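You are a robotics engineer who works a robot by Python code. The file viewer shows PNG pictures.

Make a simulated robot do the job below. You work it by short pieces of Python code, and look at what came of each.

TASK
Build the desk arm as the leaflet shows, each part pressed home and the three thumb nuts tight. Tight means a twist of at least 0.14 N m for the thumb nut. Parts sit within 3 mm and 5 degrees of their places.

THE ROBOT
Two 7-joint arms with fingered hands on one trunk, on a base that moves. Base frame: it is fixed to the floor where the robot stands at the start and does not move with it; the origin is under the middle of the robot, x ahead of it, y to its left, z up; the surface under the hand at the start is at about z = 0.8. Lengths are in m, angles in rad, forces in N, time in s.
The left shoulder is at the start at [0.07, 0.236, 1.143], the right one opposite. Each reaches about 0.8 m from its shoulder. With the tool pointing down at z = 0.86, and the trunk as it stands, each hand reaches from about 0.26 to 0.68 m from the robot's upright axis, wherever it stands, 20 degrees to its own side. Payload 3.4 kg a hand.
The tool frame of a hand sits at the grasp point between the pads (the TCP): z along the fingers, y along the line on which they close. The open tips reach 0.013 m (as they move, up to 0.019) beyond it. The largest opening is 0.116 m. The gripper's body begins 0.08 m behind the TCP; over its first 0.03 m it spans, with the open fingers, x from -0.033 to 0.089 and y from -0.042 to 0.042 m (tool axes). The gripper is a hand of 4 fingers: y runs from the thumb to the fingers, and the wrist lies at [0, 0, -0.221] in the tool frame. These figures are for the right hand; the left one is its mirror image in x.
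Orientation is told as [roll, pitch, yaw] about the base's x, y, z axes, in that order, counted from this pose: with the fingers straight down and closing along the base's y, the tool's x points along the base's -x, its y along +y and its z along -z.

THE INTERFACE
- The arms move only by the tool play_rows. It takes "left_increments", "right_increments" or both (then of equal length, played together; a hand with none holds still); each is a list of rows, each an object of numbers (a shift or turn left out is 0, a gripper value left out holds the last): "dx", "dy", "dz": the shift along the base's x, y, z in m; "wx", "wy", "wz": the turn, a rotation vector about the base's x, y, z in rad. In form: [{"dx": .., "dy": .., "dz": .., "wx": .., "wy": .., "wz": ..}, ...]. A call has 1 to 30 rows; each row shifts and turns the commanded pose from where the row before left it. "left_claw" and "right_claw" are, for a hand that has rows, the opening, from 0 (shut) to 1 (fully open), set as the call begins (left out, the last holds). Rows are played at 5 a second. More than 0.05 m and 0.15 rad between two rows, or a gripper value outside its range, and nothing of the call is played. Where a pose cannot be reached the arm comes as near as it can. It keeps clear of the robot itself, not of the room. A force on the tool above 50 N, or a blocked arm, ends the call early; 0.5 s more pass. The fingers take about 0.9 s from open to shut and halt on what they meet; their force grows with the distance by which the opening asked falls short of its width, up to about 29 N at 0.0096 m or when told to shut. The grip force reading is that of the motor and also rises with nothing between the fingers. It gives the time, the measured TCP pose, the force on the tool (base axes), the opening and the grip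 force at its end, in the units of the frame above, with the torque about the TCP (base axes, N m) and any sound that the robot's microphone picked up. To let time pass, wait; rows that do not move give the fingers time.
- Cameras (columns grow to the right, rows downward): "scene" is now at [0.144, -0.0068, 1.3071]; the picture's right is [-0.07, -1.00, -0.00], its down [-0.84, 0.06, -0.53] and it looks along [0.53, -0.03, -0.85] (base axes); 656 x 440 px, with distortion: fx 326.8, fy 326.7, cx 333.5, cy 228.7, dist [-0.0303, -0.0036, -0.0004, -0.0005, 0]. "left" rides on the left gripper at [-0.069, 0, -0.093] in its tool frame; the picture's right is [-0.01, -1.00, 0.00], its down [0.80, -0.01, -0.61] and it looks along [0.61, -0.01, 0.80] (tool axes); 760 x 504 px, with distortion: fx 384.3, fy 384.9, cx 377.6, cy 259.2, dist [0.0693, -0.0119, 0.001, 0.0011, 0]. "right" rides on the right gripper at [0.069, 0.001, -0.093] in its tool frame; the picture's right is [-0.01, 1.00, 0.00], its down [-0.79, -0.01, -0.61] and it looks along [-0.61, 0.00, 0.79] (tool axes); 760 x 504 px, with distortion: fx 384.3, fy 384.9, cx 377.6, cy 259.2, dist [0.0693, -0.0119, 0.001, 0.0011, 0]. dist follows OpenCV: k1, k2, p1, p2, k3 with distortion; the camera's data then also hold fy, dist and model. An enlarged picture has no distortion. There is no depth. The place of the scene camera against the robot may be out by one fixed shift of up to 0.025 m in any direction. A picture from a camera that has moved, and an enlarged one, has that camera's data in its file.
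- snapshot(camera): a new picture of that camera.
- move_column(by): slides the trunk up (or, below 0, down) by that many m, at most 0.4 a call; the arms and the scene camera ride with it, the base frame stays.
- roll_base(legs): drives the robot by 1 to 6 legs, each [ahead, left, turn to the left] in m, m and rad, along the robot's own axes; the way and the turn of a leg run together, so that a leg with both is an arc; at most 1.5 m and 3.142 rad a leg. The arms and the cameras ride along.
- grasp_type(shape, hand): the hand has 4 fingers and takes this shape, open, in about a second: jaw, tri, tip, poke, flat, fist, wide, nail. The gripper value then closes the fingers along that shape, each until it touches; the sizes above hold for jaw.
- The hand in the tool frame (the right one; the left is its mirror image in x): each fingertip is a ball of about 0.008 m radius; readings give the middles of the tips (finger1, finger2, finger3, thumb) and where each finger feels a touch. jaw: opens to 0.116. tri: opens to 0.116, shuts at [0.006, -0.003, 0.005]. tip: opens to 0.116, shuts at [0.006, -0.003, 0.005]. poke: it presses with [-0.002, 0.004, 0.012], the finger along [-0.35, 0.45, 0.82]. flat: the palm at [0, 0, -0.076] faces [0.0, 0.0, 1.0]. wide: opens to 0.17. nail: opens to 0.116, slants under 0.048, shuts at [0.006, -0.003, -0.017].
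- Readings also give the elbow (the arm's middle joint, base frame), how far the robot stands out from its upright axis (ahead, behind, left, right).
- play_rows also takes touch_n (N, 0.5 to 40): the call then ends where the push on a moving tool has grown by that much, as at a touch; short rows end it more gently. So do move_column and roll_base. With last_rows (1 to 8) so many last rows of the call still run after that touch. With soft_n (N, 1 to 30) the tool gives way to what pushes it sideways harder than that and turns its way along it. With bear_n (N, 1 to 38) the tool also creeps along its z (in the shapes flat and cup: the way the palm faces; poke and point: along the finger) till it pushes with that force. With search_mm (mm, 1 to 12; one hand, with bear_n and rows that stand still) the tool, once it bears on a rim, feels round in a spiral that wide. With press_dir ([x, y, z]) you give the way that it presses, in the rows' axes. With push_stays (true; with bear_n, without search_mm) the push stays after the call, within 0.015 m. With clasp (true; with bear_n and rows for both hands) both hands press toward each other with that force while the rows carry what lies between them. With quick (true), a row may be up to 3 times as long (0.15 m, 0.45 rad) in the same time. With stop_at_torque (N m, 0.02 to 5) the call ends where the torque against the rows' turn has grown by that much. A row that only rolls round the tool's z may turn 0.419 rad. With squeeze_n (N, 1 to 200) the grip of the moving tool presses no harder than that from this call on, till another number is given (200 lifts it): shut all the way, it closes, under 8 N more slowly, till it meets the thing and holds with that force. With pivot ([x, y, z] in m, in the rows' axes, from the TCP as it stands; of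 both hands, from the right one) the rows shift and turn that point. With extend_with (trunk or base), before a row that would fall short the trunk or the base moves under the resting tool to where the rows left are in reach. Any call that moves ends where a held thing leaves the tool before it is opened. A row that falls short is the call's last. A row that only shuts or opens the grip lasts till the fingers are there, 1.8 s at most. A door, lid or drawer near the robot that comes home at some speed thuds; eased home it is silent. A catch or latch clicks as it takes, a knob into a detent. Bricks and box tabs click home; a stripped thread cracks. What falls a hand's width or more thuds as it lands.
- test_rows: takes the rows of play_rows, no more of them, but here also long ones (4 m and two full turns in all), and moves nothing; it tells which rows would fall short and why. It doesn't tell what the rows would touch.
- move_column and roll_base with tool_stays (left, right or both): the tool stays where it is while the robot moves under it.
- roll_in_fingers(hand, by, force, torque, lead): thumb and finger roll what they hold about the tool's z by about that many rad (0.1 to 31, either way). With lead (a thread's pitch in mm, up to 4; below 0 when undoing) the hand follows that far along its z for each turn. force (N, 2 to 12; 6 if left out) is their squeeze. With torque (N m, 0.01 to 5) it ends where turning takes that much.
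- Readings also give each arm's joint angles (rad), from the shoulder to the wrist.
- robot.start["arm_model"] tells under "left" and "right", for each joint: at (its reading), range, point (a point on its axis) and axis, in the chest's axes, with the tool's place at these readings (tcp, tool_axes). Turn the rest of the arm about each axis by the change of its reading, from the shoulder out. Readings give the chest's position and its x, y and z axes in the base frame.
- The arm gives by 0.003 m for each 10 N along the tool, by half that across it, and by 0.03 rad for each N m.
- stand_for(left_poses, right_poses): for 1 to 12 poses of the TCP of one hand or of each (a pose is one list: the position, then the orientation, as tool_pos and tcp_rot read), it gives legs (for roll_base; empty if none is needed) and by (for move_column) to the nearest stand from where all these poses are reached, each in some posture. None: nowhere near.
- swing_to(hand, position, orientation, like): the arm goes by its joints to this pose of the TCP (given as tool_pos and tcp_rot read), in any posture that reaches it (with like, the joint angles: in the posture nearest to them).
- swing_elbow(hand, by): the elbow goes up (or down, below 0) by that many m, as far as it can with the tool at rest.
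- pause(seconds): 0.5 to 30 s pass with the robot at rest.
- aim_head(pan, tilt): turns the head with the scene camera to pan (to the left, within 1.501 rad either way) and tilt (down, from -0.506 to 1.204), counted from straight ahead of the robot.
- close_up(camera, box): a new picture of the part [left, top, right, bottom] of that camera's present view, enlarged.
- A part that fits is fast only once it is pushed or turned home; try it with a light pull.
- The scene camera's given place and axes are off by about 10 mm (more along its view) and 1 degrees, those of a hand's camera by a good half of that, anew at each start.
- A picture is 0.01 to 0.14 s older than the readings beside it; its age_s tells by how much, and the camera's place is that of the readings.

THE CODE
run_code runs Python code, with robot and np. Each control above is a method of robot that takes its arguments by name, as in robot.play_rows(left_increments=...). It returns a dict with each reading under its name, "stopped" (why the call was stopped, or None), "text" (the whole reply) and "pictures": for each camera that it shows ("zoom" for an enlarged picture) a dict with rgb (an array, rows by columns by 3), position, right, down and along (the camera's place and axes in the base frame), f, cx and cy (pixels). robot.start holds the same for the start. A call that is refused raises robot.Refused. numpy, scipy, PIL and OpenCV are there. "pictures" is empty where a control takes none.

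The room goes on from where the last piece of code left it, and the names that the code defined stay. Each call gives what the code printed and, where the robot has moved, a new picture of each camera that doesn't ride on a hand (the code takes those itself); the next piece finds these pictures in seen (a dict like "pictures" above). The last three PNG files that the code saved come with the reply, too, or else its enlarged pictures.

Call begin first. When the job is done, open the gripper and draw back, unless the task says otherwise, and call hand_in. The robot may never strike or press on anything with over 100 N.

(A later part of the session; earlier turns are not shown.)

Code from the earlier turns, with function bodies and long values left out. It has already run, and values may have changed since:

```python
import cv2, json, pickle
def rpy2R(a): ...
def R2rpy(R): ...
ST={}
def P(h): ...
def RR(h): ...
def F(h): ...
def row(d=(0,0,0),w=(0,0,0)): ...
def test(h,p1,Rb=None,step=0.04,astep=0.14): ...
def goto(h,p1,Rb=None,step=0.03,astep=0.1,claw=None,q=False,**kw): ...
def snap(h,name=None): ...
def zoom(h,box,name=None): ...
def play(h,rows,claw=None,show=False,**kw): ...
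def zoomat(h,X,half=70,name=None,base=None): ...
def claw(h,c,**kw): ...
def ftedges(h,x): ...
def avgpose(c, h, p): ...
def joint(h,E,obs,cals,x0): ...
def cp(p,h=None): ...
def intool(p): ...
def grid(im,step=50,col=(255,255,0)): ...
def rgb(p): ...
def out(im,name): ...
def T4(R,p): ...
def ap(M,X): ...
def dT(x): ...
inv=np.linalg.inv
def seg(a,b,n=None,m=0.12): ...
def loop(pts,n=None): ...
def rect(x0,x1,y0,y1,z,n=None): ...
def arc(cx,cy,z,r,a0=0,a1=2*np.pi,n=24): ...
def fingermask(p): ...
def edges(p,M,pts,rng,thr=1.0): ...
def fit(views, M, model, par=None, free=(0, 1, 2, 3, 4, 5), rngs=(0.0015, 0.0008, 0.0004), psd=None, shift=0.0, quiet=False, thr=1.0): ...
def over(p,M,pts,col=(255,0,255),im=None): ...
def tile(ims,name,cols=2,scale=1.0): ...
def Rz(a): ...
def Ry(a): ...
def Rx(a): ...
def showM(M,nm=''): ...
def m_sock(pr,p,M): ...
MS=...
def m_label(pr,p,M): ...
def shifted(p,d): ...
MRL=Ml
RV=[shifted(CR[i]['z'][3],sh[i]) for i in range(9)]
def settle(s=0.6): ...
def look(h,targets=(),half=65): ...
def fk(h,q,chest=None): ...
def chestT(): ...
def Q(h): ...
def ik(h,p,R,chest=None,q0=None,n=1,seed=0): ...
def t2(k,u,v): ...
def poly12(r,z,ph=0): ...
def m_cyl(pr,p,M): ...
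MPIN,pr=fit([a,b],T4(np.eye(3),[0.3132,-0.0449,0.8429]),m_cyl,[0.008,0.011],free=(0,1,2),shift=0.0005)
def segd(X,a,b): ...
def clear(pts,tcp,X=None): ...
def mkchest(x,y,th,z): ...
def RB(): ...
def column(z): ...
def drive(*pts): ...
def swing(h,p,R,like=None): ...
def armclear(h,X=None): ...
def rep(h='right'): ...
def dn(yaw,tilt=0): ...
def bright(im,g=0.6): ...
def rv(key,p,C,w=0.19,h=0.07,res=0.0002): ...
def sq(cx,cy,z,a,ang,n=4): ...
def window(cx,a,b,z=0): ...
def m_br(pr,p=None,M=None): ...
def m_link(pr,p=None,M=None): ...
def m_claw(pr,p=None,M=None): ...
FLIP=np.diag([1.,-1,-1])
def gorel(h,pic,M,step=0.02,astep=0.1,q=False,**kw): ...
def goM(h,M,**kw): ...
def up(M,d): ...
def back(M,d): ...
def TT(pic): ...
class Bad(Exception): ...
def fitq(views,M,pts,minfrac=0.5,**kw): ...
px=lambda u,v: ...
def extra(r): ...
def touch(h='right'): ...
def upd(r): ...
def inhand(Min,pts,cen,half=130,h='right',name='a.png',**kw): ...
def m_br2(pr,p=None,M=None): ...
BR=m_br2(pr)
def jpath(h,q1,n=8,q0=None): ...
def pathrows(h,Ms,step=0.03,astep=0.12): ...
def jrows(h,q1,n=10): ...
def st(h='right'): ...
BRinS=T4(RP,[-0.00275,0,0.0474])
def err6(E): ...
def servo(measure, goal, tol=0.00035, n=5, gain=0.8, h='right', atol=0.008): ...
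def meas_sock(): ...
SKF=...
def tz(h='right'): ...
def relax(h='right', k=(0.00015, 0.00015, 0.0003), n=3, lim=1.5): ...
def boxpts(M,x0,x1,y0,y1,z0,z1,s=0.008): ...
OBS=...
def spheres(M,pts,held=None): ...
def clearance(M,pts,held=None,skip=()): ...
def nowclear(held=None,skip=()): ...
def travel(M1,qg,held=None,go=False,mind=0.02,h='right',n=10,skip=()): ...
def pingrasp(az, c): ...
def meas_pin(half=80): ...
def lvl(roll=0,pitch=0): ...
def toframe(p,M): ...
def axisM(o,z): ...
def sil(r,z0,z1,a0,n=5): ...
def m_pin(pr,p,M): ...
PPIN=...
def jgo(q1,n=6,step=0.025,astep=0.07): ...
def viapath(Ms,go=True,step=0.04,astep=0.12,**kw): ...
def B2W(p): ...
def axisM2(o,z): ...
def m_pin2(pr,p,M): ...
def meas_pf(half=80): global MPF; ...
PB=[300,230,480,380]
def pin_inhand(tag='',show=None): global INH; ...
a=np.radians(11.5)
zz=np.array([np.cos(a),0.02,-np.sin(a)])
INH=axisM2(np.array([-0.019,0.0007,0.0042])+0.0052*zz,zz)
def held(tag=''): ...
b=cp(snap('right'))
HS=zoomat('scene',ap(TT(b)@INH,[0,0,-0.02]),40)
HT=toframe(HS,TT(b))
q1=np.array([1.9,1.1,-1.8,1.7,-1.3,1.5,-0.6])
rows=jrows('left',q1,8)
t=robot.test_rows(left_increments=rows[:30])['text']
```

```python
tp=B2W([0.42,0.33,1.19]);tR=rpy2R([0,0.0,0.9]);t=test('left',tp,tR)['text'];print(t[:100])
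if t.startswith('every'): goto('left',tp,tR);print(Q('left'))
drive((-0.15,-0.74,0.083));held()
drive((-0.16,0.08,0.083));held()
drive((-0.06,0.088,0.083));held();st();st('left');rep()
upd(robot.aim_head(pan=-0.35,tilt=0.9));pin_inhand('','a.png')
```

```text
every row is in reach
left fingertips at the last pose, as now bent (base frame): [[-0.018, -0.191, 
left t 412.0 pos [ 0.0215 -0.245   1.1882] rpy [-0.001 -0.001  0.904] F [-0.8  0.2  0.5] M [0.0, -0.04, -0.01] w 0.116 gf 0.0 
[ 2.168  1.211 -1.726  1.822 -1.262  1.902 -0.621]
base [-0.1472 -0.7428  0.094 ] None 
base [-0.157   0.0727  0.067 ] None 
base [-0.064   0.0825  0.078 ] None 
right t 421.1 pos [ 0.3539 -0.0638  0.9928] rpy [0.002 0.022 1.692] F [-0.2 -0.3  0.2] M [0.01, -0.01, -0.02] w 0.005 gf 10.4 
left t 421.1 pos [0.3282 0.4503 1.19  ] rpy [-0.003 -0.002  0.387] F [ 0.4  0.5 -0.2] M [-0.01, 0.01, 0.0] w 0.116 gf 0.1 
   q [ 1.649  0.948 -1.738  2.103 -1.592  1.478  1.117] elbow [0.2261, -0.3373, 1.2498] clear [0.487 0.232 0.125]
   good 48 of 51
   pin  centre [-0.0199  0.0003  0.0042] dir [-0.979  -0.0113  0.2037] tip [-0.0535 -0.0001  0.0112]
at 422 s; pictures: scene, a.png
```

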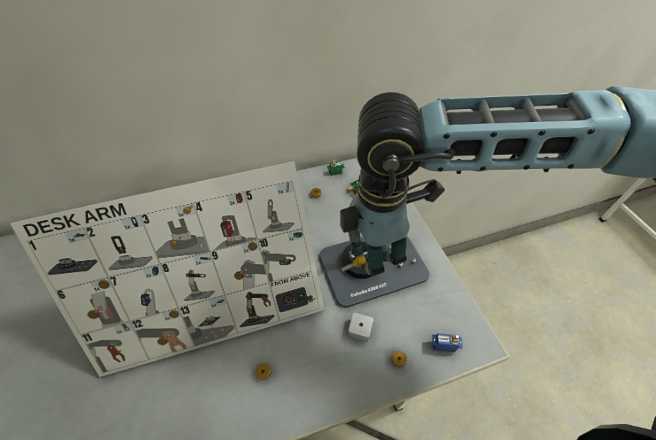

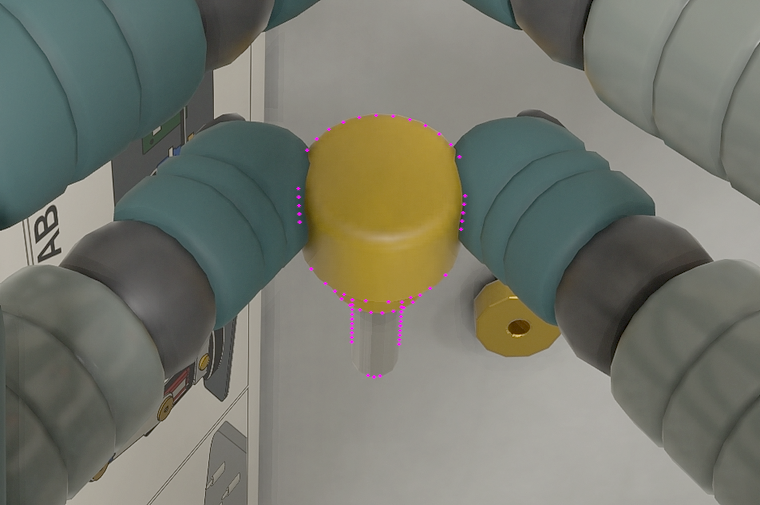

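```python
PINinS=T4(np.array([[0,0,-1.],[0,-1,0],[-1,0,0]]),[-0.0261,0,-0.0114])
def Tz(d): return T4(np.eye(3),[0,0,d])
Mt=MS@PINinS@Tz(0.04)@inv(INH);print(Mt[:3,3],R2rpy(Mt[:3,:3]))
viapath([T4(RR('right'),[0.35,-0.11,0.96]),up(Mt,0.09)],step=0.015,astep=0.07);held()
viapath([up(Mt,0.02)],step=0.01);held();pin_inhand()
b,zs=look('right',[ap(MS,[-0.008,0,-0.011])],80);tile([rgb(b),bright(over(zs[0],MS,SKF))],'a.png')
```

```text
[ 0.3739 -0.0976  0.8417] [-0.0042 -0.2051  0.0966]
right t 429.0 pos [ 0.3728 -0.0991  0.933 ] rpy [-0.002 -0.206  0.095] F [-0.5  0.8 -0.3] M [0.0, -0.03, 0.05] w 0.005 gf 9.9 
   q [ 1.504  1.126 -1.794  2.211 -1.958  1.274  2.717] clear {'leaf': 0.073, 'br': 0.053, 'pin': 0.073}
right t 431.1 pos [ 0.3727 -0.0977  0.8618] rpy [-0.002 -0.204  0.095] F [ 0.4  0.1 -0.4] M [0.0, -0.01, 0.02] w 0.005 gf 10.2 
   q [ 1.351  1.052 -1.854  2.098 -2.124  1.143  2.759] clear {'leaf': 0.048, 'br': 0.05, 'pin': 0.011, 'base': 0.031, 'table': 0.045}
   good 46 of 51
   pin  centre [-0.0192  0.0002  0.0032] dir [-0.9788 -0.0103  0.2044] tip [-0.0528 -0.0001  0.0102]
at 432 s; pictures: scene, a.png
```

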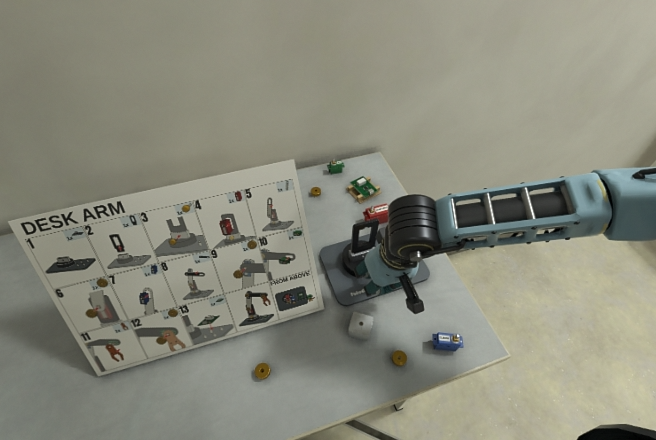

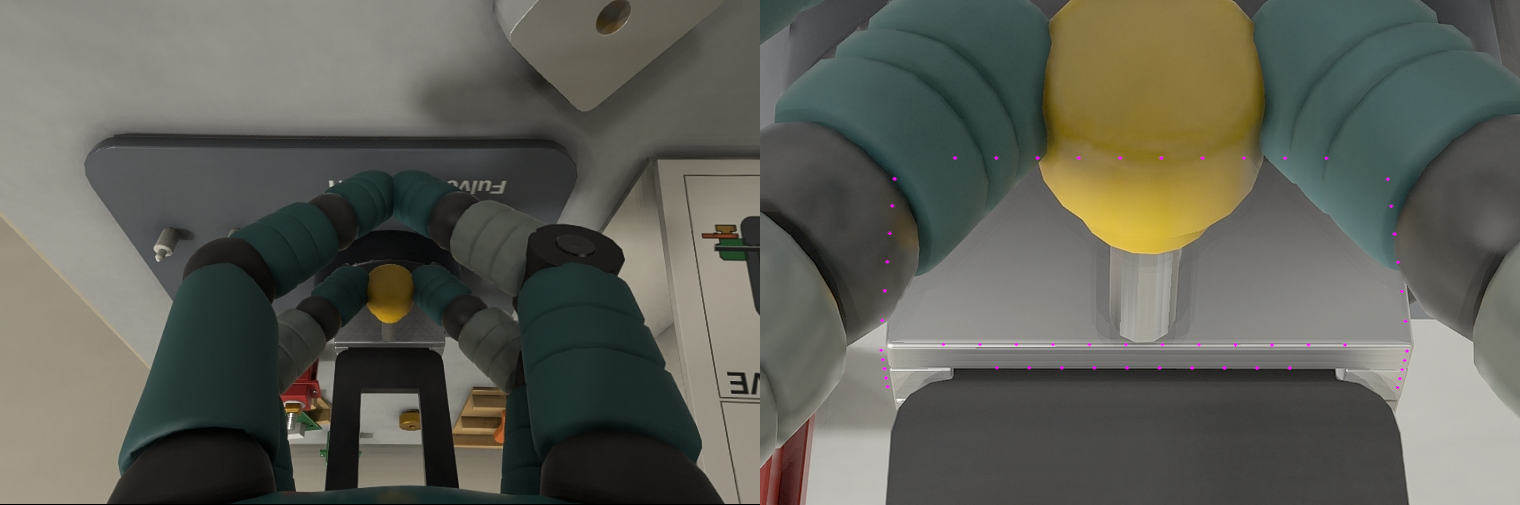

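```python
INH[:3,3]+=np.array([-0.0004,0,0.0007])
def xf(M,pts): return np.hstack([ap(M,pts[:,:3]),pts[:,3:]@M[:3,:3].T])
BRinS2=BRinS@T4(np.eye(3),[0,-0.0003,0])
SKP=np.vstack([seg((-0.0082,-0.0269,0),(-0.0082,-0.006,0),8),seg((-0.0082,0.006,0),(-0.0082,0.0269,0),8),seg((-0.0082,-0.0269,-0.012),(-0.0082,-0.0269,0),6),seg((-0.0082,0.0269,-0.012),(-0.0082,0.0269,0),6),xf(BRinS2,BR[(BR[:,0]>-0.04)&(BR[:,0]<0.02)])])
def meas_hole():
    b,zs=look('right',[ap(MS,[-0.006,0,0.01])],115)
    M=fitq(zs,MS,SKP,free=(0,1,2,5),psd=[0.0007,0.002,0.0007,1,1,0.005],minfrac=0.4,quiet=True,rngs=(0.001,0.0006,0.0003));meas_hole.z=zs[0];meas_hole.M=M;return b,M@PINinS
b,seat=meas_hole();showM(meas_hole.M)
gorel('right',b,seat@Tz(0.036)@inv(INH),step=0.005,touch_n=3)
b,seat=servo(meas_hole,Tz(0.0275),tol=0.0003,n=5,atol=0.015);showM(meas_hole.M);nowclear()
z=meas_hole.z;out(bright(over(z,TT(b)@INH,m_pin2(0,z,TT(b)@INH),(0,255,0),over(z,meas_hole.M,SKP))),'a.png')
```

```text
good 51 of 56
 [ 0.4555 -0.0897  0.8528] euler [0.     0.     0.0878]
right t 433.7 pos [ 0.3781 -0.0966  0.8404] rpy [-0.015 -0.206  0.105] F [ 0.2 -0.5 -1.4] M [-0.01, 0.04, -0.02] w 0.005 gf 9.7 
   good 52 of 52
   err mm/deg [ 0.32 -0.44  8.32 -0.02  0.05  0.51] F [-0.7 -0.3 -0.4]
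   good 51 of 52
   err mm/deg [ 0.03  0.46 -0.15 -0.54  0.29  0.08] F [-1.4  0.7  0. ]
   good 49 of 50
   err mm/deg [-0.37  0.23 -0.18 -0.41 -0.28 -0.14] F [-0.1  0.2 -0.3]
   good 51 of 51
   err mm/deg [ 0.46  0.26 -0.65  0.15  0.06  0.06] F [ 0.  -0.1  0.9]
   good 52 of 52
   err mm/deg [-0.04  0.02 -0.16  0.72  0.09  0.  ] F [ 0.1 -0.5  0.1]
 [ 0.4552 -0.0899  0.8535] euler [0.     0.     0.0882]
   q [ 1.318  0.986 -1.871  1.995 -2.145  1.093  2.761] clear {'leaf': 0.037, 'br': 0.037, 'blue': 0.076, 'pin': 0.021, 'base': 0.007, 'table': 0.026}
at 439 s; pictures: scene, a.png
```

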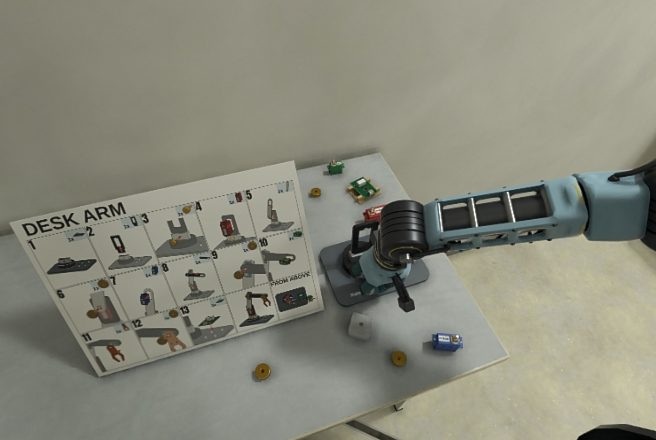

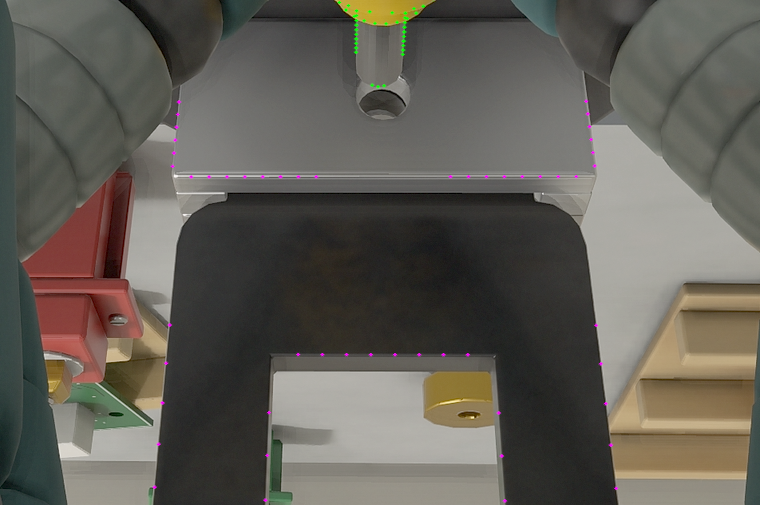

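```python
AX=MS[:3,0].copy();AY=MS[:3,1].copy()
play('right',[row(AY*0.0002)])
ims=[]
for k in range(4):
    r=play('right',[row(AX*0.001)]*5,touch_n=3);st();touch()
    ims.append(bright(rgb(zoom('right',[300,250,480,370]))))
    if r['stopped']: break
tile(ims,'a.png',2,0.8)
```

```text
right t 441.2 pos [ 0.3904 -0.0932  0.8405] rpy [-0.007 -0.209  0.087] F [ 0.1 -0.3 -0.1] M [0.0, 0.01, -0.03] w 0.005 gf 10.1 
   touch [None, [-0.0191, 0.0084, 0.0038], [-0.0189, -0.0089, 0.0041], None]
right t 442.5 pos [ 0.3965 -0.094   0.8423] rpy [-0.007 -0.209  0.087] F [-0.1  0.   0.2] M [-0.02, 0.02, -0.01] w 0.005 gf 10.0 
   touch [None, [-0.0188, 0.0085, 0.0036], [-0.019, -0.0084, 0.0047], None]
right t 443.9 pos [ 0.4011 -0.0924  0.8409] rpy [-0.004 -0.208  0.086] F [ 0.5 -0.2  0.6] M [-0.06, -0.02, 0.02] w 0.005 gf 9.5 
   touch [None, [-0.0191, 0.0088, 0.0032], [-0.0192, -0.0085, 0.0039], None]
right t 445.5 pos [ 0.4065 -0.0927  0.8396] rpy [-0.007 -0.208  0.085] F [ 0.3  0.  -0.2] M [0.01, 0.03, -0.03] w 0.005 gf 10.0 
   touch [None, [-0.0191, 0.0086, 0.004], [-0.0188, -0.0088, 0.0043], None]
at 445 s; pictures: scene, a.png
```

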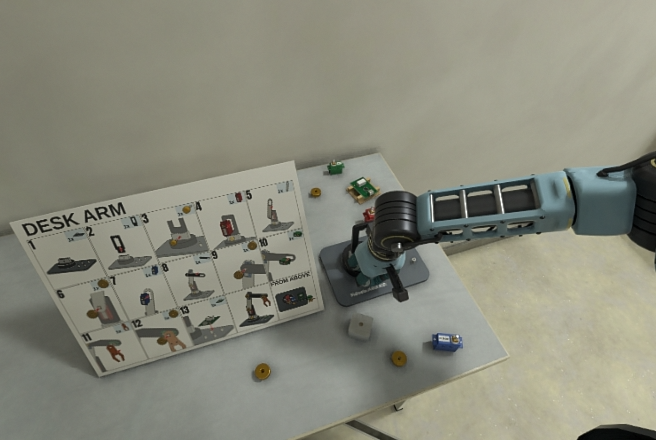

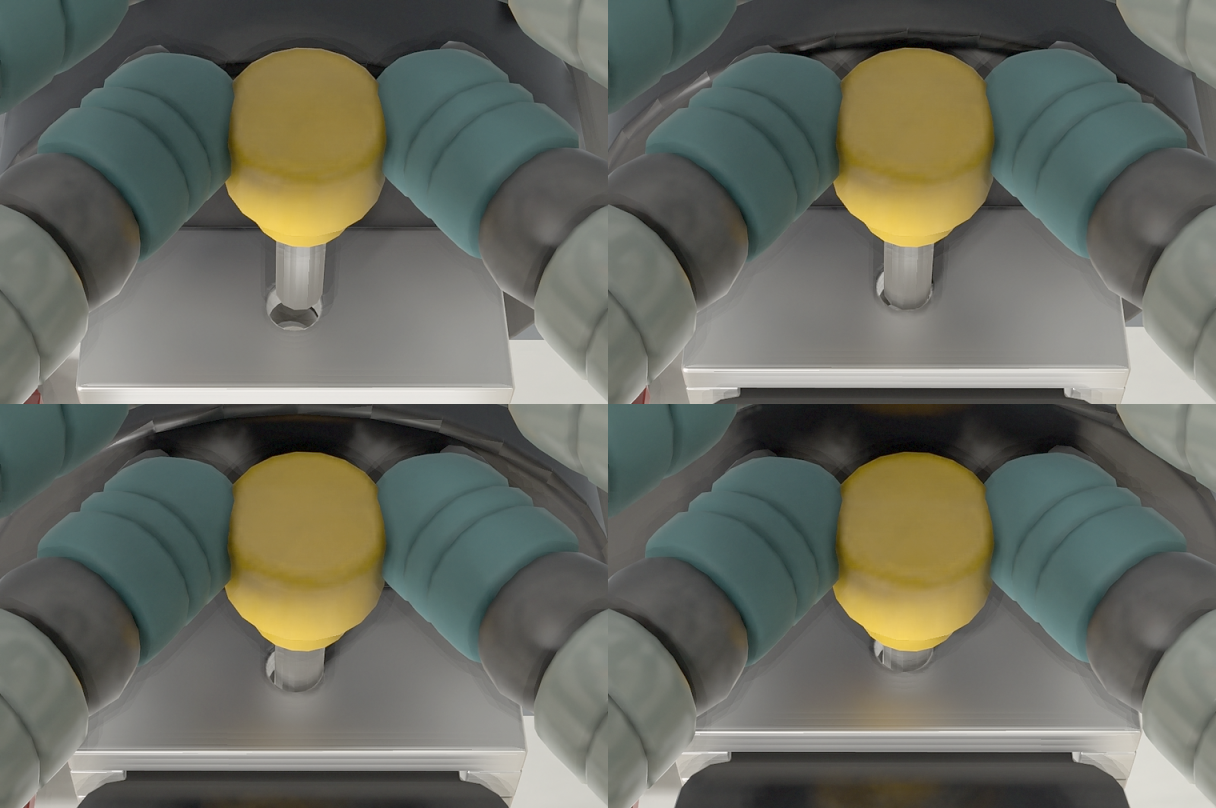

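```python
play('right',[row(-AY*0.0003)])
for k in range(3):
    r=play('right',[row(AX*0.001)]*4,touch_n=4);st();touch()
    if r['stopped']: break
settle();print(ST['right_mean force'],ST['right_moment'])
b,seat=meas_hole();print(err6(inv(seat)@TT(b)@INH))
tile([bright(rgb(zoom('right',[280,250,500,400]))),bright(rgb(zoomat('scene',ap(MS,[-0.02,0,0.05]),50)))],'a.png')
```

```text
right t 447.4 pos [ 0.4083 -0.0924  0.8412] rpy [-0.007 -0.21   0.085] F [0.3 0.1 0.3] M [0.01, -0.01, 0.03] w 0.005 gf 10.1 
   touch [None, [-0.0184, 0.0086, 0.0045], [-0.0196, -0.0084, 0.0042], None]
right t 448.5 pos [ 0.4145 -0.0937  0.8401] rpy [-0.007 -0.21   0.087] F [-0.3 -1.6 -0.3] M [0.01, 0.01, 0.0] w 0.005 gf 10.3 
   touch [None, [-0.0194, 0.0092, 0.0042], [-0.0195, -0.0097, 0.0045], None]
  > stopped in row 4 (right hand): the force on the tool changed by as much as was asked; the commanded pose now lies on the row's line, as far along as the tool got
right t 450.0 pos [ 0.4146 -0.0924  0.8406] rpy [-0.007 -0.209  0.087] F [-1.8 -0.7  0.2] M [0.0, 0.05, 0.03] w 0.005 gf 10.0 STOP stopped in row 4 (right hand): the force on the tool changed by as much as was asked; the commanded pose now lies on the row's line, as far along as the tool got
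   touch [None, [-0.0187, 0.0089, 0.0039], [-0.0187, -0.0095, 0.0041], None]
[-2.38, 0.32, -0.78] [-0.01, 0.02, 0.01]
   good 36 of 48
[-0.28 -0.75 -0.08  1.08  0.16  0.06]
at 451 s; pictures: scene, a.png
```

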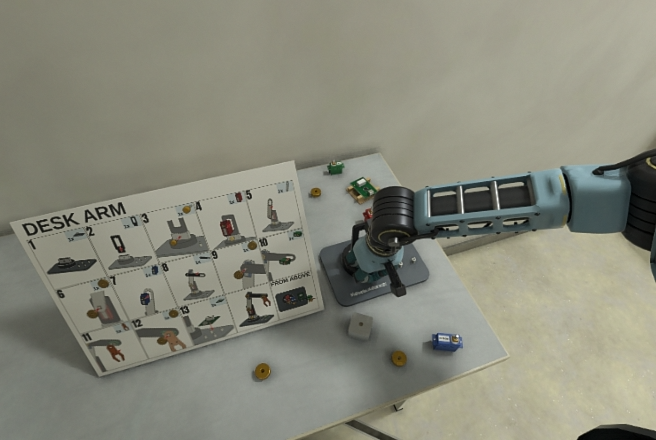

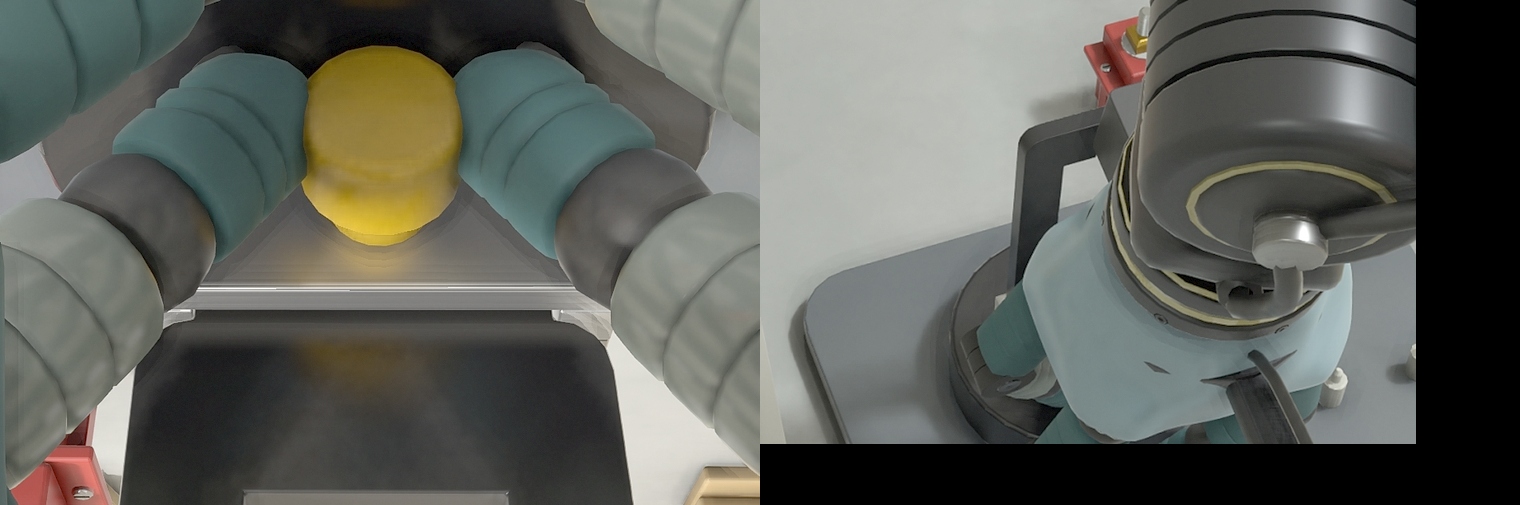

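```python
for k in range(4):
    r=play('right',[row(-AX*0.001)]);settle(0.5);print(P('right'),ST['right_mean force'],ST['right_touch'])
    if ST['right_mean force'][0]>2.5: break
b,seat=meas_hole();print(err6(inv(seat)@TT(b)@INH))
out(bright(rgb(zoom('right',[280,250,500,400]))),'a.png')
```

```text
[ 0.4145 -0.0928  0.8411] [-1.96, -0.09, -0.9] [None, [-0.0186, 0.0099, 0.004], [-0.0183, -0.009, 0.0043], None]
[ 0.4145 -0.0923  0.8413] [-0.15, 0.3, -0.41] [None, [-0.0188, 0.0092, 0.0036], [-0.0187, -0.0093, 0.0039], None]
[ 0.4128 -0.0913  0.8423] [0.0, 0.35, -0.33] [None, [-0.0191, 0.008, 0.0038], [-0.0191, -0.0083, 0.0044], None]
[ 0.4121 -0.0928  0.8414] [-0.17, -0.16, -0.09] [None, [-0.0196, 0.0095, 0.0041], [-0.0187, -0.0092, 0.0038], None]
   good 31 of 48
[ 0.6  -1.55  1.94  0.81  0.08  0.06]
at 455 s; pictures: scene, a.png
```

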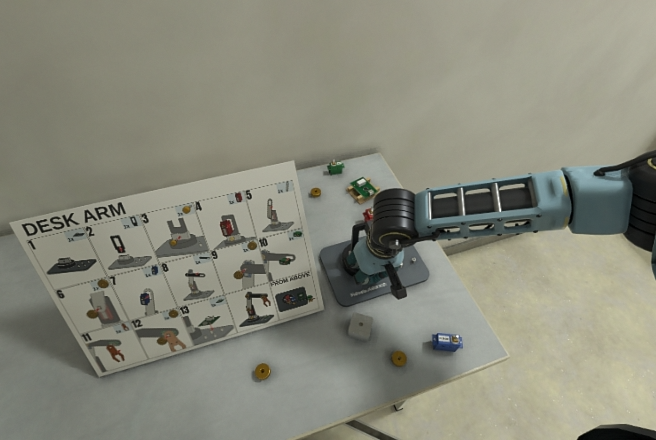

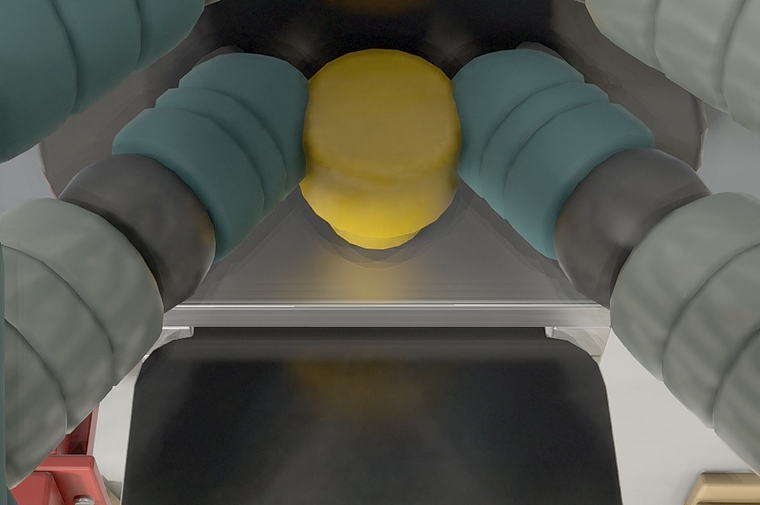

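```python
claw('right',0.0,squeeze_n=22)
def pushsteps(d,step,n,fmax,h='right'):
    d=np.array(d,float)
    for k in range(n):
        r=play(h,[row(d*step)]);r2=settle(0.5);f=np.array(ST[h+'_mean force']);e=extra(r2)
        print('  ',k,'along %.1f'%(P(h)@d*1000),'f %.1f'%(-f@d),f,ST[h+'_moment'],e)
        if -f@d>fmax or r['stopped']: break
pushsteps(AX,0.001,10,10);touch()
b,seat=meas_hole();showM(meas_hole.M);print(err6(inv(seat)@TT(b)@INH))
out(bright(rgb(zoom('right',[280,250,500,400]))),'a.png')
```

```text
0 along 402.7 f 0.4 [-0.41  0.24 -0.04] [0.0, -0.02, 0.02] 
   1 along 404.8 f 0.5 [-0.45 -0.27 -0.88] [0.02, 0.04, -0.02] 
   2 along 404.3 f -0.1 [ 0.12 -0.37 -0.27] [0.0, 0.03, -0.01] 
   3 along 404.7 f 1.3 [-1.18 -0.89 -0.85] [-0.02, 0.01, -0.04] 
   4 along 406.0 f 4.6 [-4.53 -0.87 -0.08] [-0.03, 0.0, -0.01] 
   5 along 406.1 f 4.7 [-4.65 -1.17  0.24] [0.0, -0.03, 0.02] 
   6 along 406.3 f 8.3 [-8.18 -2.09 -1.3 ] [0.01, 0.0, -0.01] 
   7 along 406.5 f 10.5 [-10.38  -2.14  -0.87] [0.02, 0.01, -0.03] 
   touch [None, [-0.019, 0.0078, 0.003], [-0.0193, -0.0085, 0.0044], None]
   good 29 of 48
 [ 0.4551 -0.0902  0.8537] euler [0.     0.     0.0869]
[ 0.77 -2.   -1.57  0.67 -0.01 -0.38]
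at 464 s; pictures: scene, a.png
```

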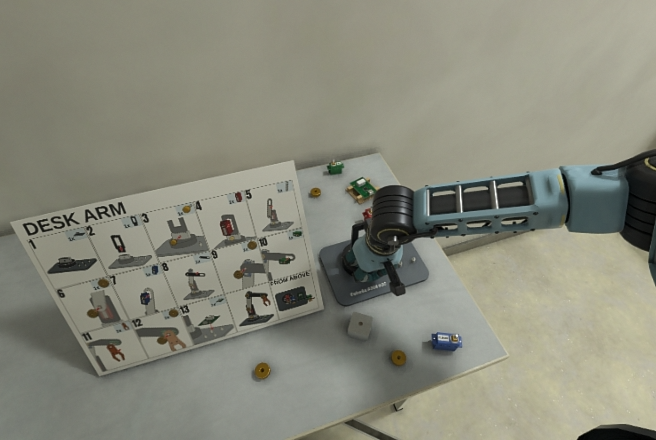

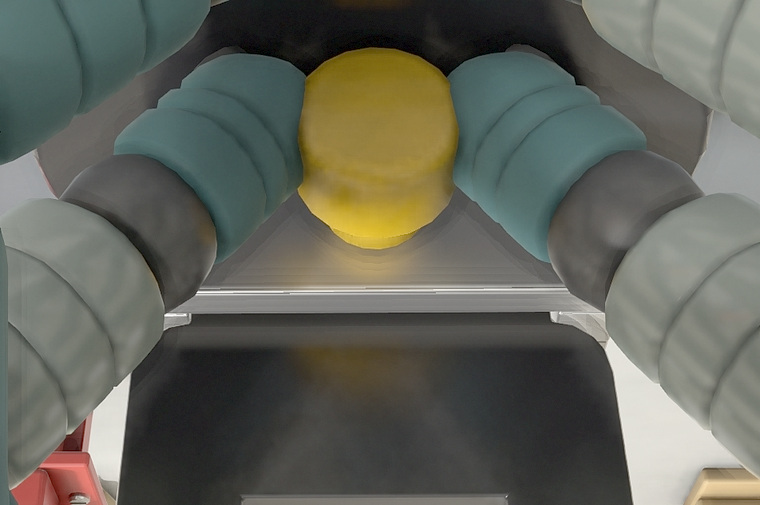

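```python
pushsteps(AX,0.001,4,15);touch()
i1=bright(rgb(zoom('right',[280,250,500,400])))
pushsteps(-AX,0.001,11,3);touch()
tile([i1,bright(rgb(zoom('right',[280,250,500,400])))],'a.png')
```

```text
0 along 407.0 f 11.7 [-11.65  -1.46  -1.3 ] [0.0, 0.02, -0.02] 
   1 along 407.2 f 14.2 [-14.09  -1.78   0.86] [-0.01, 0.0, 0.01] 
   2 along 407.2 f 13.0 [-12.87  -1.9   -0.61] [0.0, 0.0, -0.02] 
   3 along 409.5 f 12.0 [-11.96  -0.81  -0.44] [0.0, 0.01, -0.05] 
   touch [None, [-0.0186, 0.0095, 0.0036], [-0.0191, -0.0092, 0.0039], None]
   0 along -409.4 f -11.4 [-11.44   0.16  -1.3 ] [0.01, 0.03, -0.01] 
   1 along -409.3 f -8.9 [-8.99  0.36 -1.65] [-0.01, 0.01, -0.01] 
   2 along -409.1 f -6.4 [-6.42 -0.51 -1.42] [0.04, 0.02, -0.01] 
   3 along -408.0 f -4.5 [-4.43 -0.59 -1.33] [0.0, -0.01, -0.04] 
   4 along -407.8 f -3.0 [-2.96 -0.05 -1.52] [0.0, 0.05, -0.01] 
   5 along -407.6 f -1.4 [-1.29 -1.16 -1.52] [0.02, 0.03, -0.04] 
   6 along -406.7 f -0.2 [-0.13 -0.6  -0.66] [0.01, -0.01, -0.02] 
   7 along -404.5 f 0.5 [ 0.45  0.24 -0.03] [-0.01, -0.06, 0.01] 
   8 along -404.6 f 0.3 [ 0.28 -0.02 -0.38] [-0.04, 0.0, -0.02] 
   9 along -404.1 f -0.5 [-0.54  0.36 -0.38] [0.01, 0.0, 0.0] 
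   10 along -402.8 f 0.3 [ 0.38 -1.19 -0.53] [0.0, 0.01, -0.07] 
   touch [None, [-0.0194, 0.0076, 0.0029], [-0.0191, -0.0094, 0.0035], None]
at 479 s; pictures: scene, a.png
```

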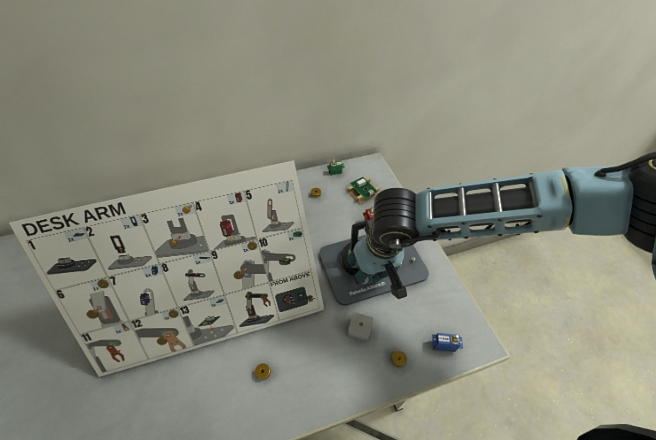

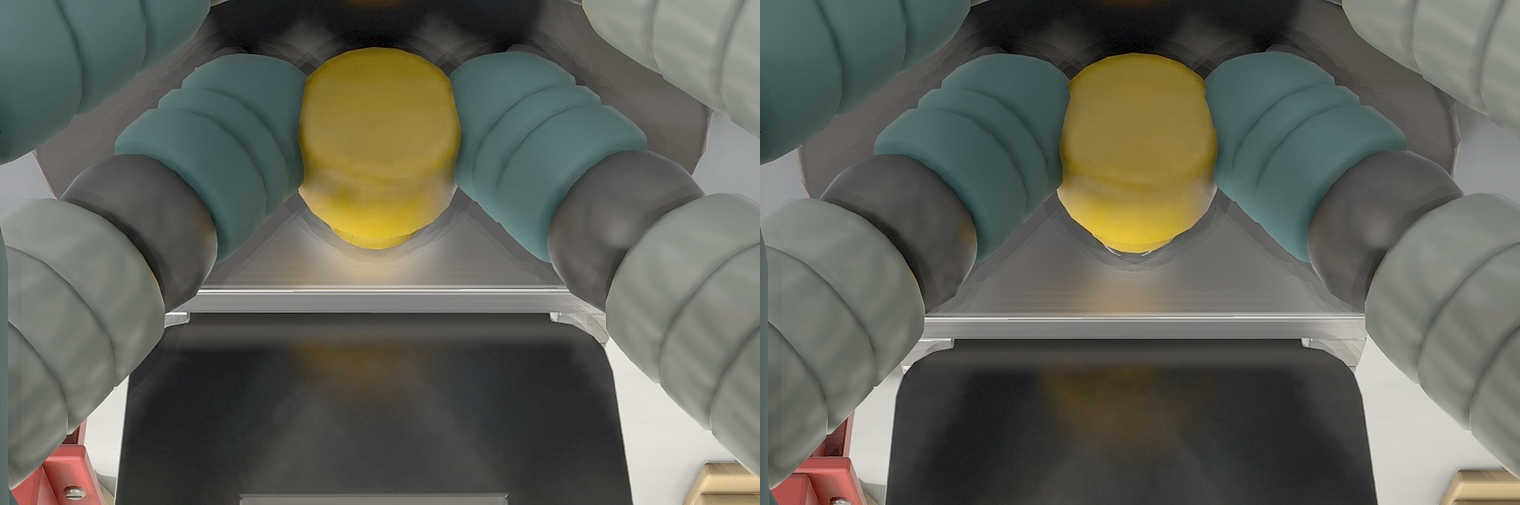

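```python
pushsteps(AX,0.001,10,5)
play('right',[row(-AX*0.0012)]);claw('right',0.32);st()
goto('right',P('right')-AX*0.02+[0,0,0.01],step=0.005)
goto('right',P('right')-AX*0.02+[0,0,0.13],step=0.02,claw=1)
viapath([T4(rpy2R([0,0.0,0.9]),[0.40,-0.15,1.0]),T4(Rx(-0.0)@rpy2R([0,0,np.pi/2+0.084]),[0.435,-0.20,0.93])])
b,zs=look('right',[ap(MS,[-0.008,0,-0.011])],65);tile([rgb(b),bright(rgb(zs[0]))],'a.png')
```

```text
0 along 403.5 f 0.3 [-0.33  0.03 -0.55] [0.02, 0.01, 0.02] 
   1 along 404.2 f 0.2 [-0.14 -0.35 -0.45] [-0.02, 0.0, -0.02] 
   2 along 406.8 f -0.1 [ 0.03  0.39 -0.24] [0.03, 0.01, 0.05] 
   3 along 407.3 f 0.3 [-0.22 -0.38 -0.27] [0.02, 0.01, 0.0] 
   4 along 408.2 f 0.4 [-0.4  -0.08 -0.24] [-0.01, 0.01, -0.02] 
   5 along 408.4 f 2.3 [-2.29 -0.67 -1.27] [0.02, 0.04, 0.01] 
   6 along 408.5 f 3.1 [-3.01 -1.04 -1.79] [-0.04, 0.02, -0.05] 
   7 along 408.7 f 5.7 [-5.52 -2.21 -1.66] [0.0, 0.01, -0.06] 
right t 489.1 pos [ 0.4189 -0.0924  0.8414] rpy [ 0.    -0.21   0.087] F [-0.6 -0.1 -1.2] M [-0.02, -0.03, 0.01] w 0.0375 gf 0.0 
right t 490.5 pos [ 0.4005 -0.0928  0.852 ] rpy [ 0.    -0.212  0.087] F [-0.2  0.1  0.1] M [0.01, -0.01, 0.01] w 0.0376 gf 0.1 
right t 492.4 pos [ 0.3808 -0.0954  0.9817] rpy [ 0.    -0.21   0.087] F [ 0.2 -0.1 -0.4] M [0.01, 0.01, 0.0] w 0.1163 gf 0.0 
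right t 495.9 pos [ 0.4323 -0.1985  0.9306] rpy [0.005 0.007 1.655] F [ 0.1 -0.7  0. ] M [-0.02, -0.01, 0.0] w 0.1163 gf 0.2 
   q [ 1.445  1.133 -1.684  1.742 -1.667  1.361  0.621] clear {'br': 0.051}
at 496 s; pictures: scene, a.png
```

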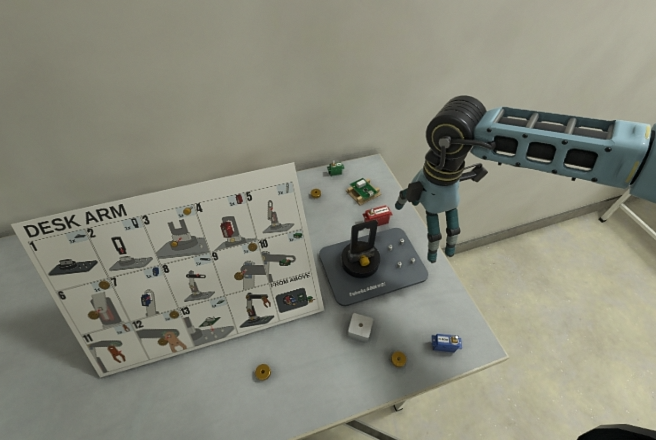

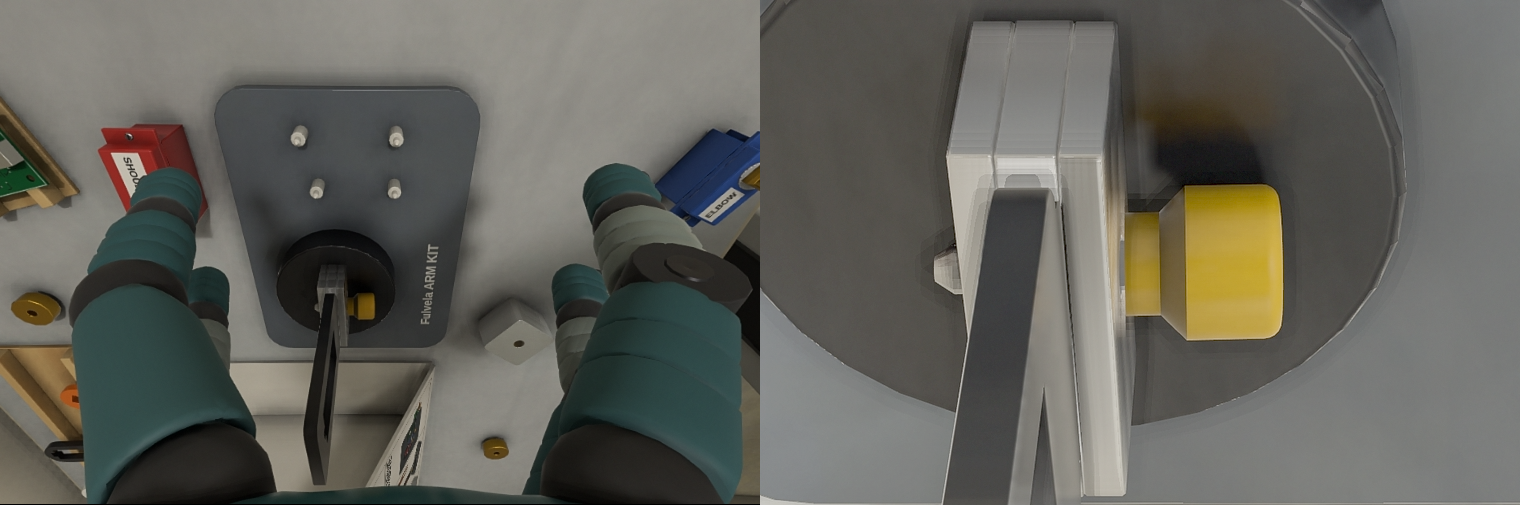

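```python
SKS=np.vstack([seg((-0.0082,-0.0269,0),(-0.0082,0.0269,0),12),seg((-0.0082,-0.0269,0),(0.0082,-0.0269,0),6),seg((-0.0082,-0.0269,-0.023),(0.0082,-0.0269,-0.023),6),seg((0.0082,-0.0269,0),(0.0082,-0.01,0),5),seg((-0.0082,-0.0269,-0.023),(-0.0082,-0.0269,0),6),seg((0.0082,-0.0269,-0.023),(0.0082,-0.0269,0),6)])
M=fitq(zs,T4(np.eye(3),AX*0.003)@MS,SKS,free=(0,1,2,5),psd=[0.003,0.003,0.0005,1,1,0.03],rngs=(0.002,0.001,0.0004));showM(M)
MS0=MS.copy();MS=M.copy();MS[2,3]=0.853
def vis(p,M,pt,n): return (ap(inv(M),p['position'])-np.array(pt))@np.array(n,float)>0
def m_servo(pr,p,M,lab=None):
    a,b,fa,fz,H,ra,rb=pr;o=[]
    lx,la,lb=lab
    o.append(rect(lx-la,lx+la,-lb,lb,0,8))
    c=ap(inv(M),p['position'])
    for g in(1,-1):
        if c[1]*g<b: o.append(seg((-a,g*(b-0.0002),-0.0003),(a,g*(b-0.0002),-0.0003),10))       # far top edges
        else: o.append(seg((-a,g*b,-H),(a,g*b,-H),10))
        if c[0]*g<a: o.append(seg((g*(a-0.0002),-b,-0.0003),(g*(a-0.0002),b,-0.0003),6))
        if c[0]*g>fa: o.append(seg((g*fa,-b,fz-0.0025),(g*fa,b,fz-0.0025),6))
        for e in(1,-1):
            if c[0]*e>a-0.02: o.append(seg((e*(a+0.001),g*b,fz-(0.0025 if c[1]*g>b else 0)),(e*fa,g*b,fz-(0.0025 if c[1]*g>b else 0)),3))
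            if (c[0]*e>a)!=(c[1]*g>b): o.append(seg((e*a,g*b,-H+0.002),(e*a,g*b,-H+0.012),5))
    return np.vstack(o)
LABR=(-0.009,0.01653,0.00653)
MR=MRL@T4(np.eye(3),[0.009,0,0])
MR,PR=fit(RV[:8],MR,lambda pr,p,M:m_servo(pr,p,M,LABR),[0.0268,0.0127,0.0337,-0.010,0.0403,0.03,0.003],free=(0,1,2,5),rngs=(0.001,0.0005,0.0003));showM(MR)
tile([bright(over(p,MR,m_servo(PR,p,MR,LABR))) for p in[RV[0],RV[2],RV[4],RV[7]]],'a.png',2,0.85)
```

```text
fit n 41 of 41 med mm 0.046 d [-0.0001  0.002   0.     -0.0139] par mm []
   good 40 of 41
 [ 0.4575 -0.088   0.853 ] euler [0.     0.     0.0704]
Traceback (most recent call last):
  File "code100", line 22, in <module>
    MR,PR=fit(RV[:8],MR,lambda pr,p,M:m_servo(pr,p,M,LABR),[0.0268,0.0127,0.0337,-0.010,0.0403,0.03,0.003],free=(0,1,2,5),rngs=(0.001,0.0005,0.0003));showM(MR)
          ~~~^^^^^^^^^^^^^^^^^^^^^^^^^^^^^^^^^^^^^^^^^^^^^^^^^^^^^^^^^^^^^^^^^^^^^^^^^^^^^^^^^^^^^^^^^^^^^^^^^^^^^^^^^^^^^^^^^^^^^^^^^^^^^^^^^^^^^^^^
  File "code21", line 57, in fit
    s=least_squares(res,x,x_scale=np.r_[np.where(np.array(free)<3,0.001,0.02),np.full(len(x)-nf,0.001)],loss='cauchy',max_nfev=25);x=s.x
  File "code21", line 53, in res
    u=np.atleast_2d(proj(p,ap(Mi,model(pr,p,M0)[:,:3])));o.append((((u-e)*n).sum(1)*sc)[ok]/(rng*0.25))
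                                                                     ~^~
ValueError: operands could not be broadcast together with shapes (74,2) (80,2)
at 496 s; pictures: none, as the robot has not moved
```

```python
def m_servo(pr,p,M,S):
    a,b,fa,fz,H=pr[:5];A,Bv,FA=S['nom'];o=[];lx,la,lb=S['lab']
    o.append(rect(lx-la,lx+la,-lb,lb,0,8))
    c=ap(inv(M),p['position']);ft=0.0025
    for g in(1,-1):
        if c[1]*g<Bv: o.append(seg((-a,g*(b-0.0002),-0.0003),(a,g*(b-0.0002),-0.0003),10))
        else: o.append(seg((-a,g*b,-H),(a,g*b,-H),10))
        if c[0]*g<A: o.append(seg((g*(a-0.0002),-b,-0.0003),(g*(a-0.0002),b,-0.0003),6))
        if c[0]*g>FA+0.02:
            o.append(seg((g*fa,-b,fz-ft),(g*fa,b,fz-ft),8))
            o+=[seg((g*a,s*0.004,-H),(g*a,s*b,-H),4) for s in(1,-1)]
        for e in(1,-1):
            dz=ft if c[1]*g>Bv else 0
            if c[0]*e>A-0.02: o.append(seg((e*(a+0.001),g*b,fz-dz),(e*fa,g*b,fz-dz),3))
            if c[0]*e>A and c[1]*g<Bv: o.append(seg((e*a,g*b,-H+0.002),(e*a,g*b,-H+0.011),5))
    return np.vstack(o)
RED=dict(nom=(0.0268,0.0127,0.0337),lab=(-0.009,0.01653,0.00653),sx=0.017)
MR=MRL@T4(np.eye(3),[0.009,0,0])
MR,PR=fit(RV[:8],MR,lambda pr,p,M:m_servo(pr,p,M,RED),[0.0268,0.0127,0.0337,-0.010,0.0403],free=(0,1,2,5),rngs=(0.001,0.0005,0.0003));showM(MR)
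RED['pr']=PR
tile([bright(over(p,MR,m_servo(PR,p,MR,RED))) for p in[RV[0],RV[2],RV[4],RV[5]]],'a.png',2,0.85)
```

```text
fit n 586 of 618 med mm 0.029 d [ 0.      0.     -0.      0.0013] par mm [26.9298 12.7835 33.8882 -9.5302 40.473 ]
 [ 0.5603 -0.1632  0.8415] euler [0.     0.     1.6493]
at 496 s; pictures: a.png
```

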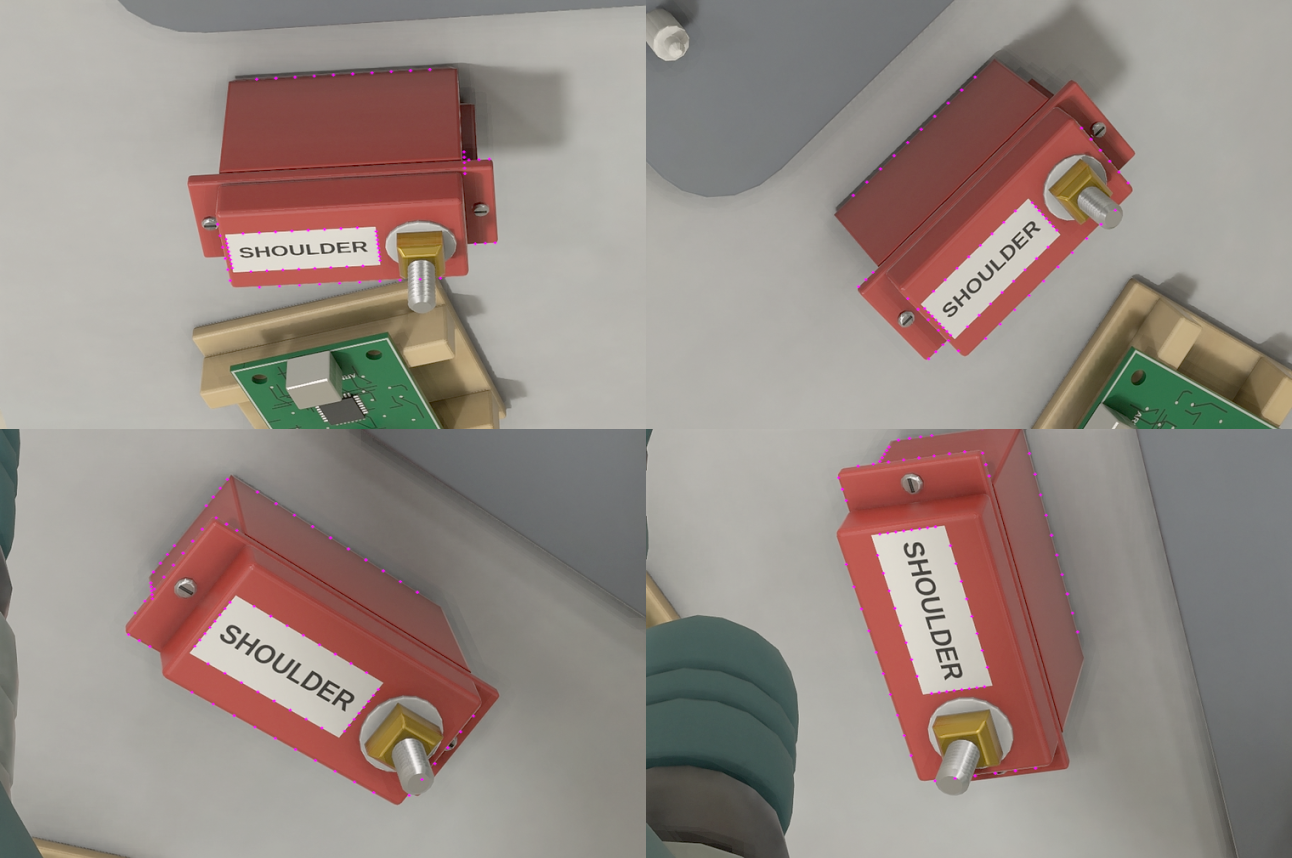

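```python
OBS['br']=boxpts(MS@BRinS,-0.07,0.043,-0.026,0.026,-0.006,0);OBS['pin']=boxpts(MPIN,-0.02,0.02,-0.02,0.02,-0.04,-0.018)
viapath([T4(RR('right'),[0.43,-0.22,1.03]),T4(rpy2R([0,0,np.pi]),[0.42,-0.23,1.03])])
drive((0.05,0.09,0.08))
GS=T4(FLIP,[0,0,0.0015])
claw('right',0.36)
viapath([T4(rpy2R([0,0,np.pi+0.8]),[0.55,-0.2,1.0]),up(MR@GS,0.13),up(MR@GS,0.05)])
def servo_pts(S): return lambda a,p,M:m_servo(S['pr'],p,M,S)
def meas_part(M0,model,c=(0,0,0),half=120,free=(0,1,2,5),minfrac=0.5,rngs=(0.002,0.001,0.0004)):
    def f():
        b,zs=look('right',[ap(f.M,c)],half)
        M=fitq(zs,f.M,model,free=free,psd=[0.003,0.003,0.0008,0.02,0.02,0.03],rngs=rngs,quiet=True,minfrac=minfrac);f.z=zs[0];f.last=M;f.M=M.copy();f.M[2,3]=M0[2,3];return b,M
    f.M=M0.copy();f.show=lambda n='a.png':out(bright(over(f.z,f.last,model(0,f.z,f.last) if callable(model) else model)),n);return f
mr=meas_part(MR,servo_pts(RED));b,M=mr();showM(M);mr.show()
```

```text
right t 500.2 pos [ 0.4214 -0.2315  1.0295] rpy [-0.003 -0.004  3.141] F [-0.2 -0.5 -0.3] M [0.0, 0.03, 0.01] w 0.1163 gf 0.0 
   q [ 1.555  1.272 -1.529  1.82  -1.564  1.597 -0.939] clear {}
base [0.0537 0.0922 0.08  ] None 
right t 507.8 pos [ 0.5623 -0.1619  0.8928] rpy [-0.004  0.003 -1.491] F [ 0.6 -0.1 -0.5] M [0.0, -0.03, 0.0] w 0.0407 gf 0.1 
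   q [ 1.318  1.002 -1.635  1.63  -1.724  1.302 -2.485] clear {'br': 0.042, 'red': 0.022, 'base': 0.058}
   good 57 of 60
 [ 0.5611 -0.1626  0.8422] euler [0.     0.     1.6461]
at 508 s; pictures: scene, a.png
```

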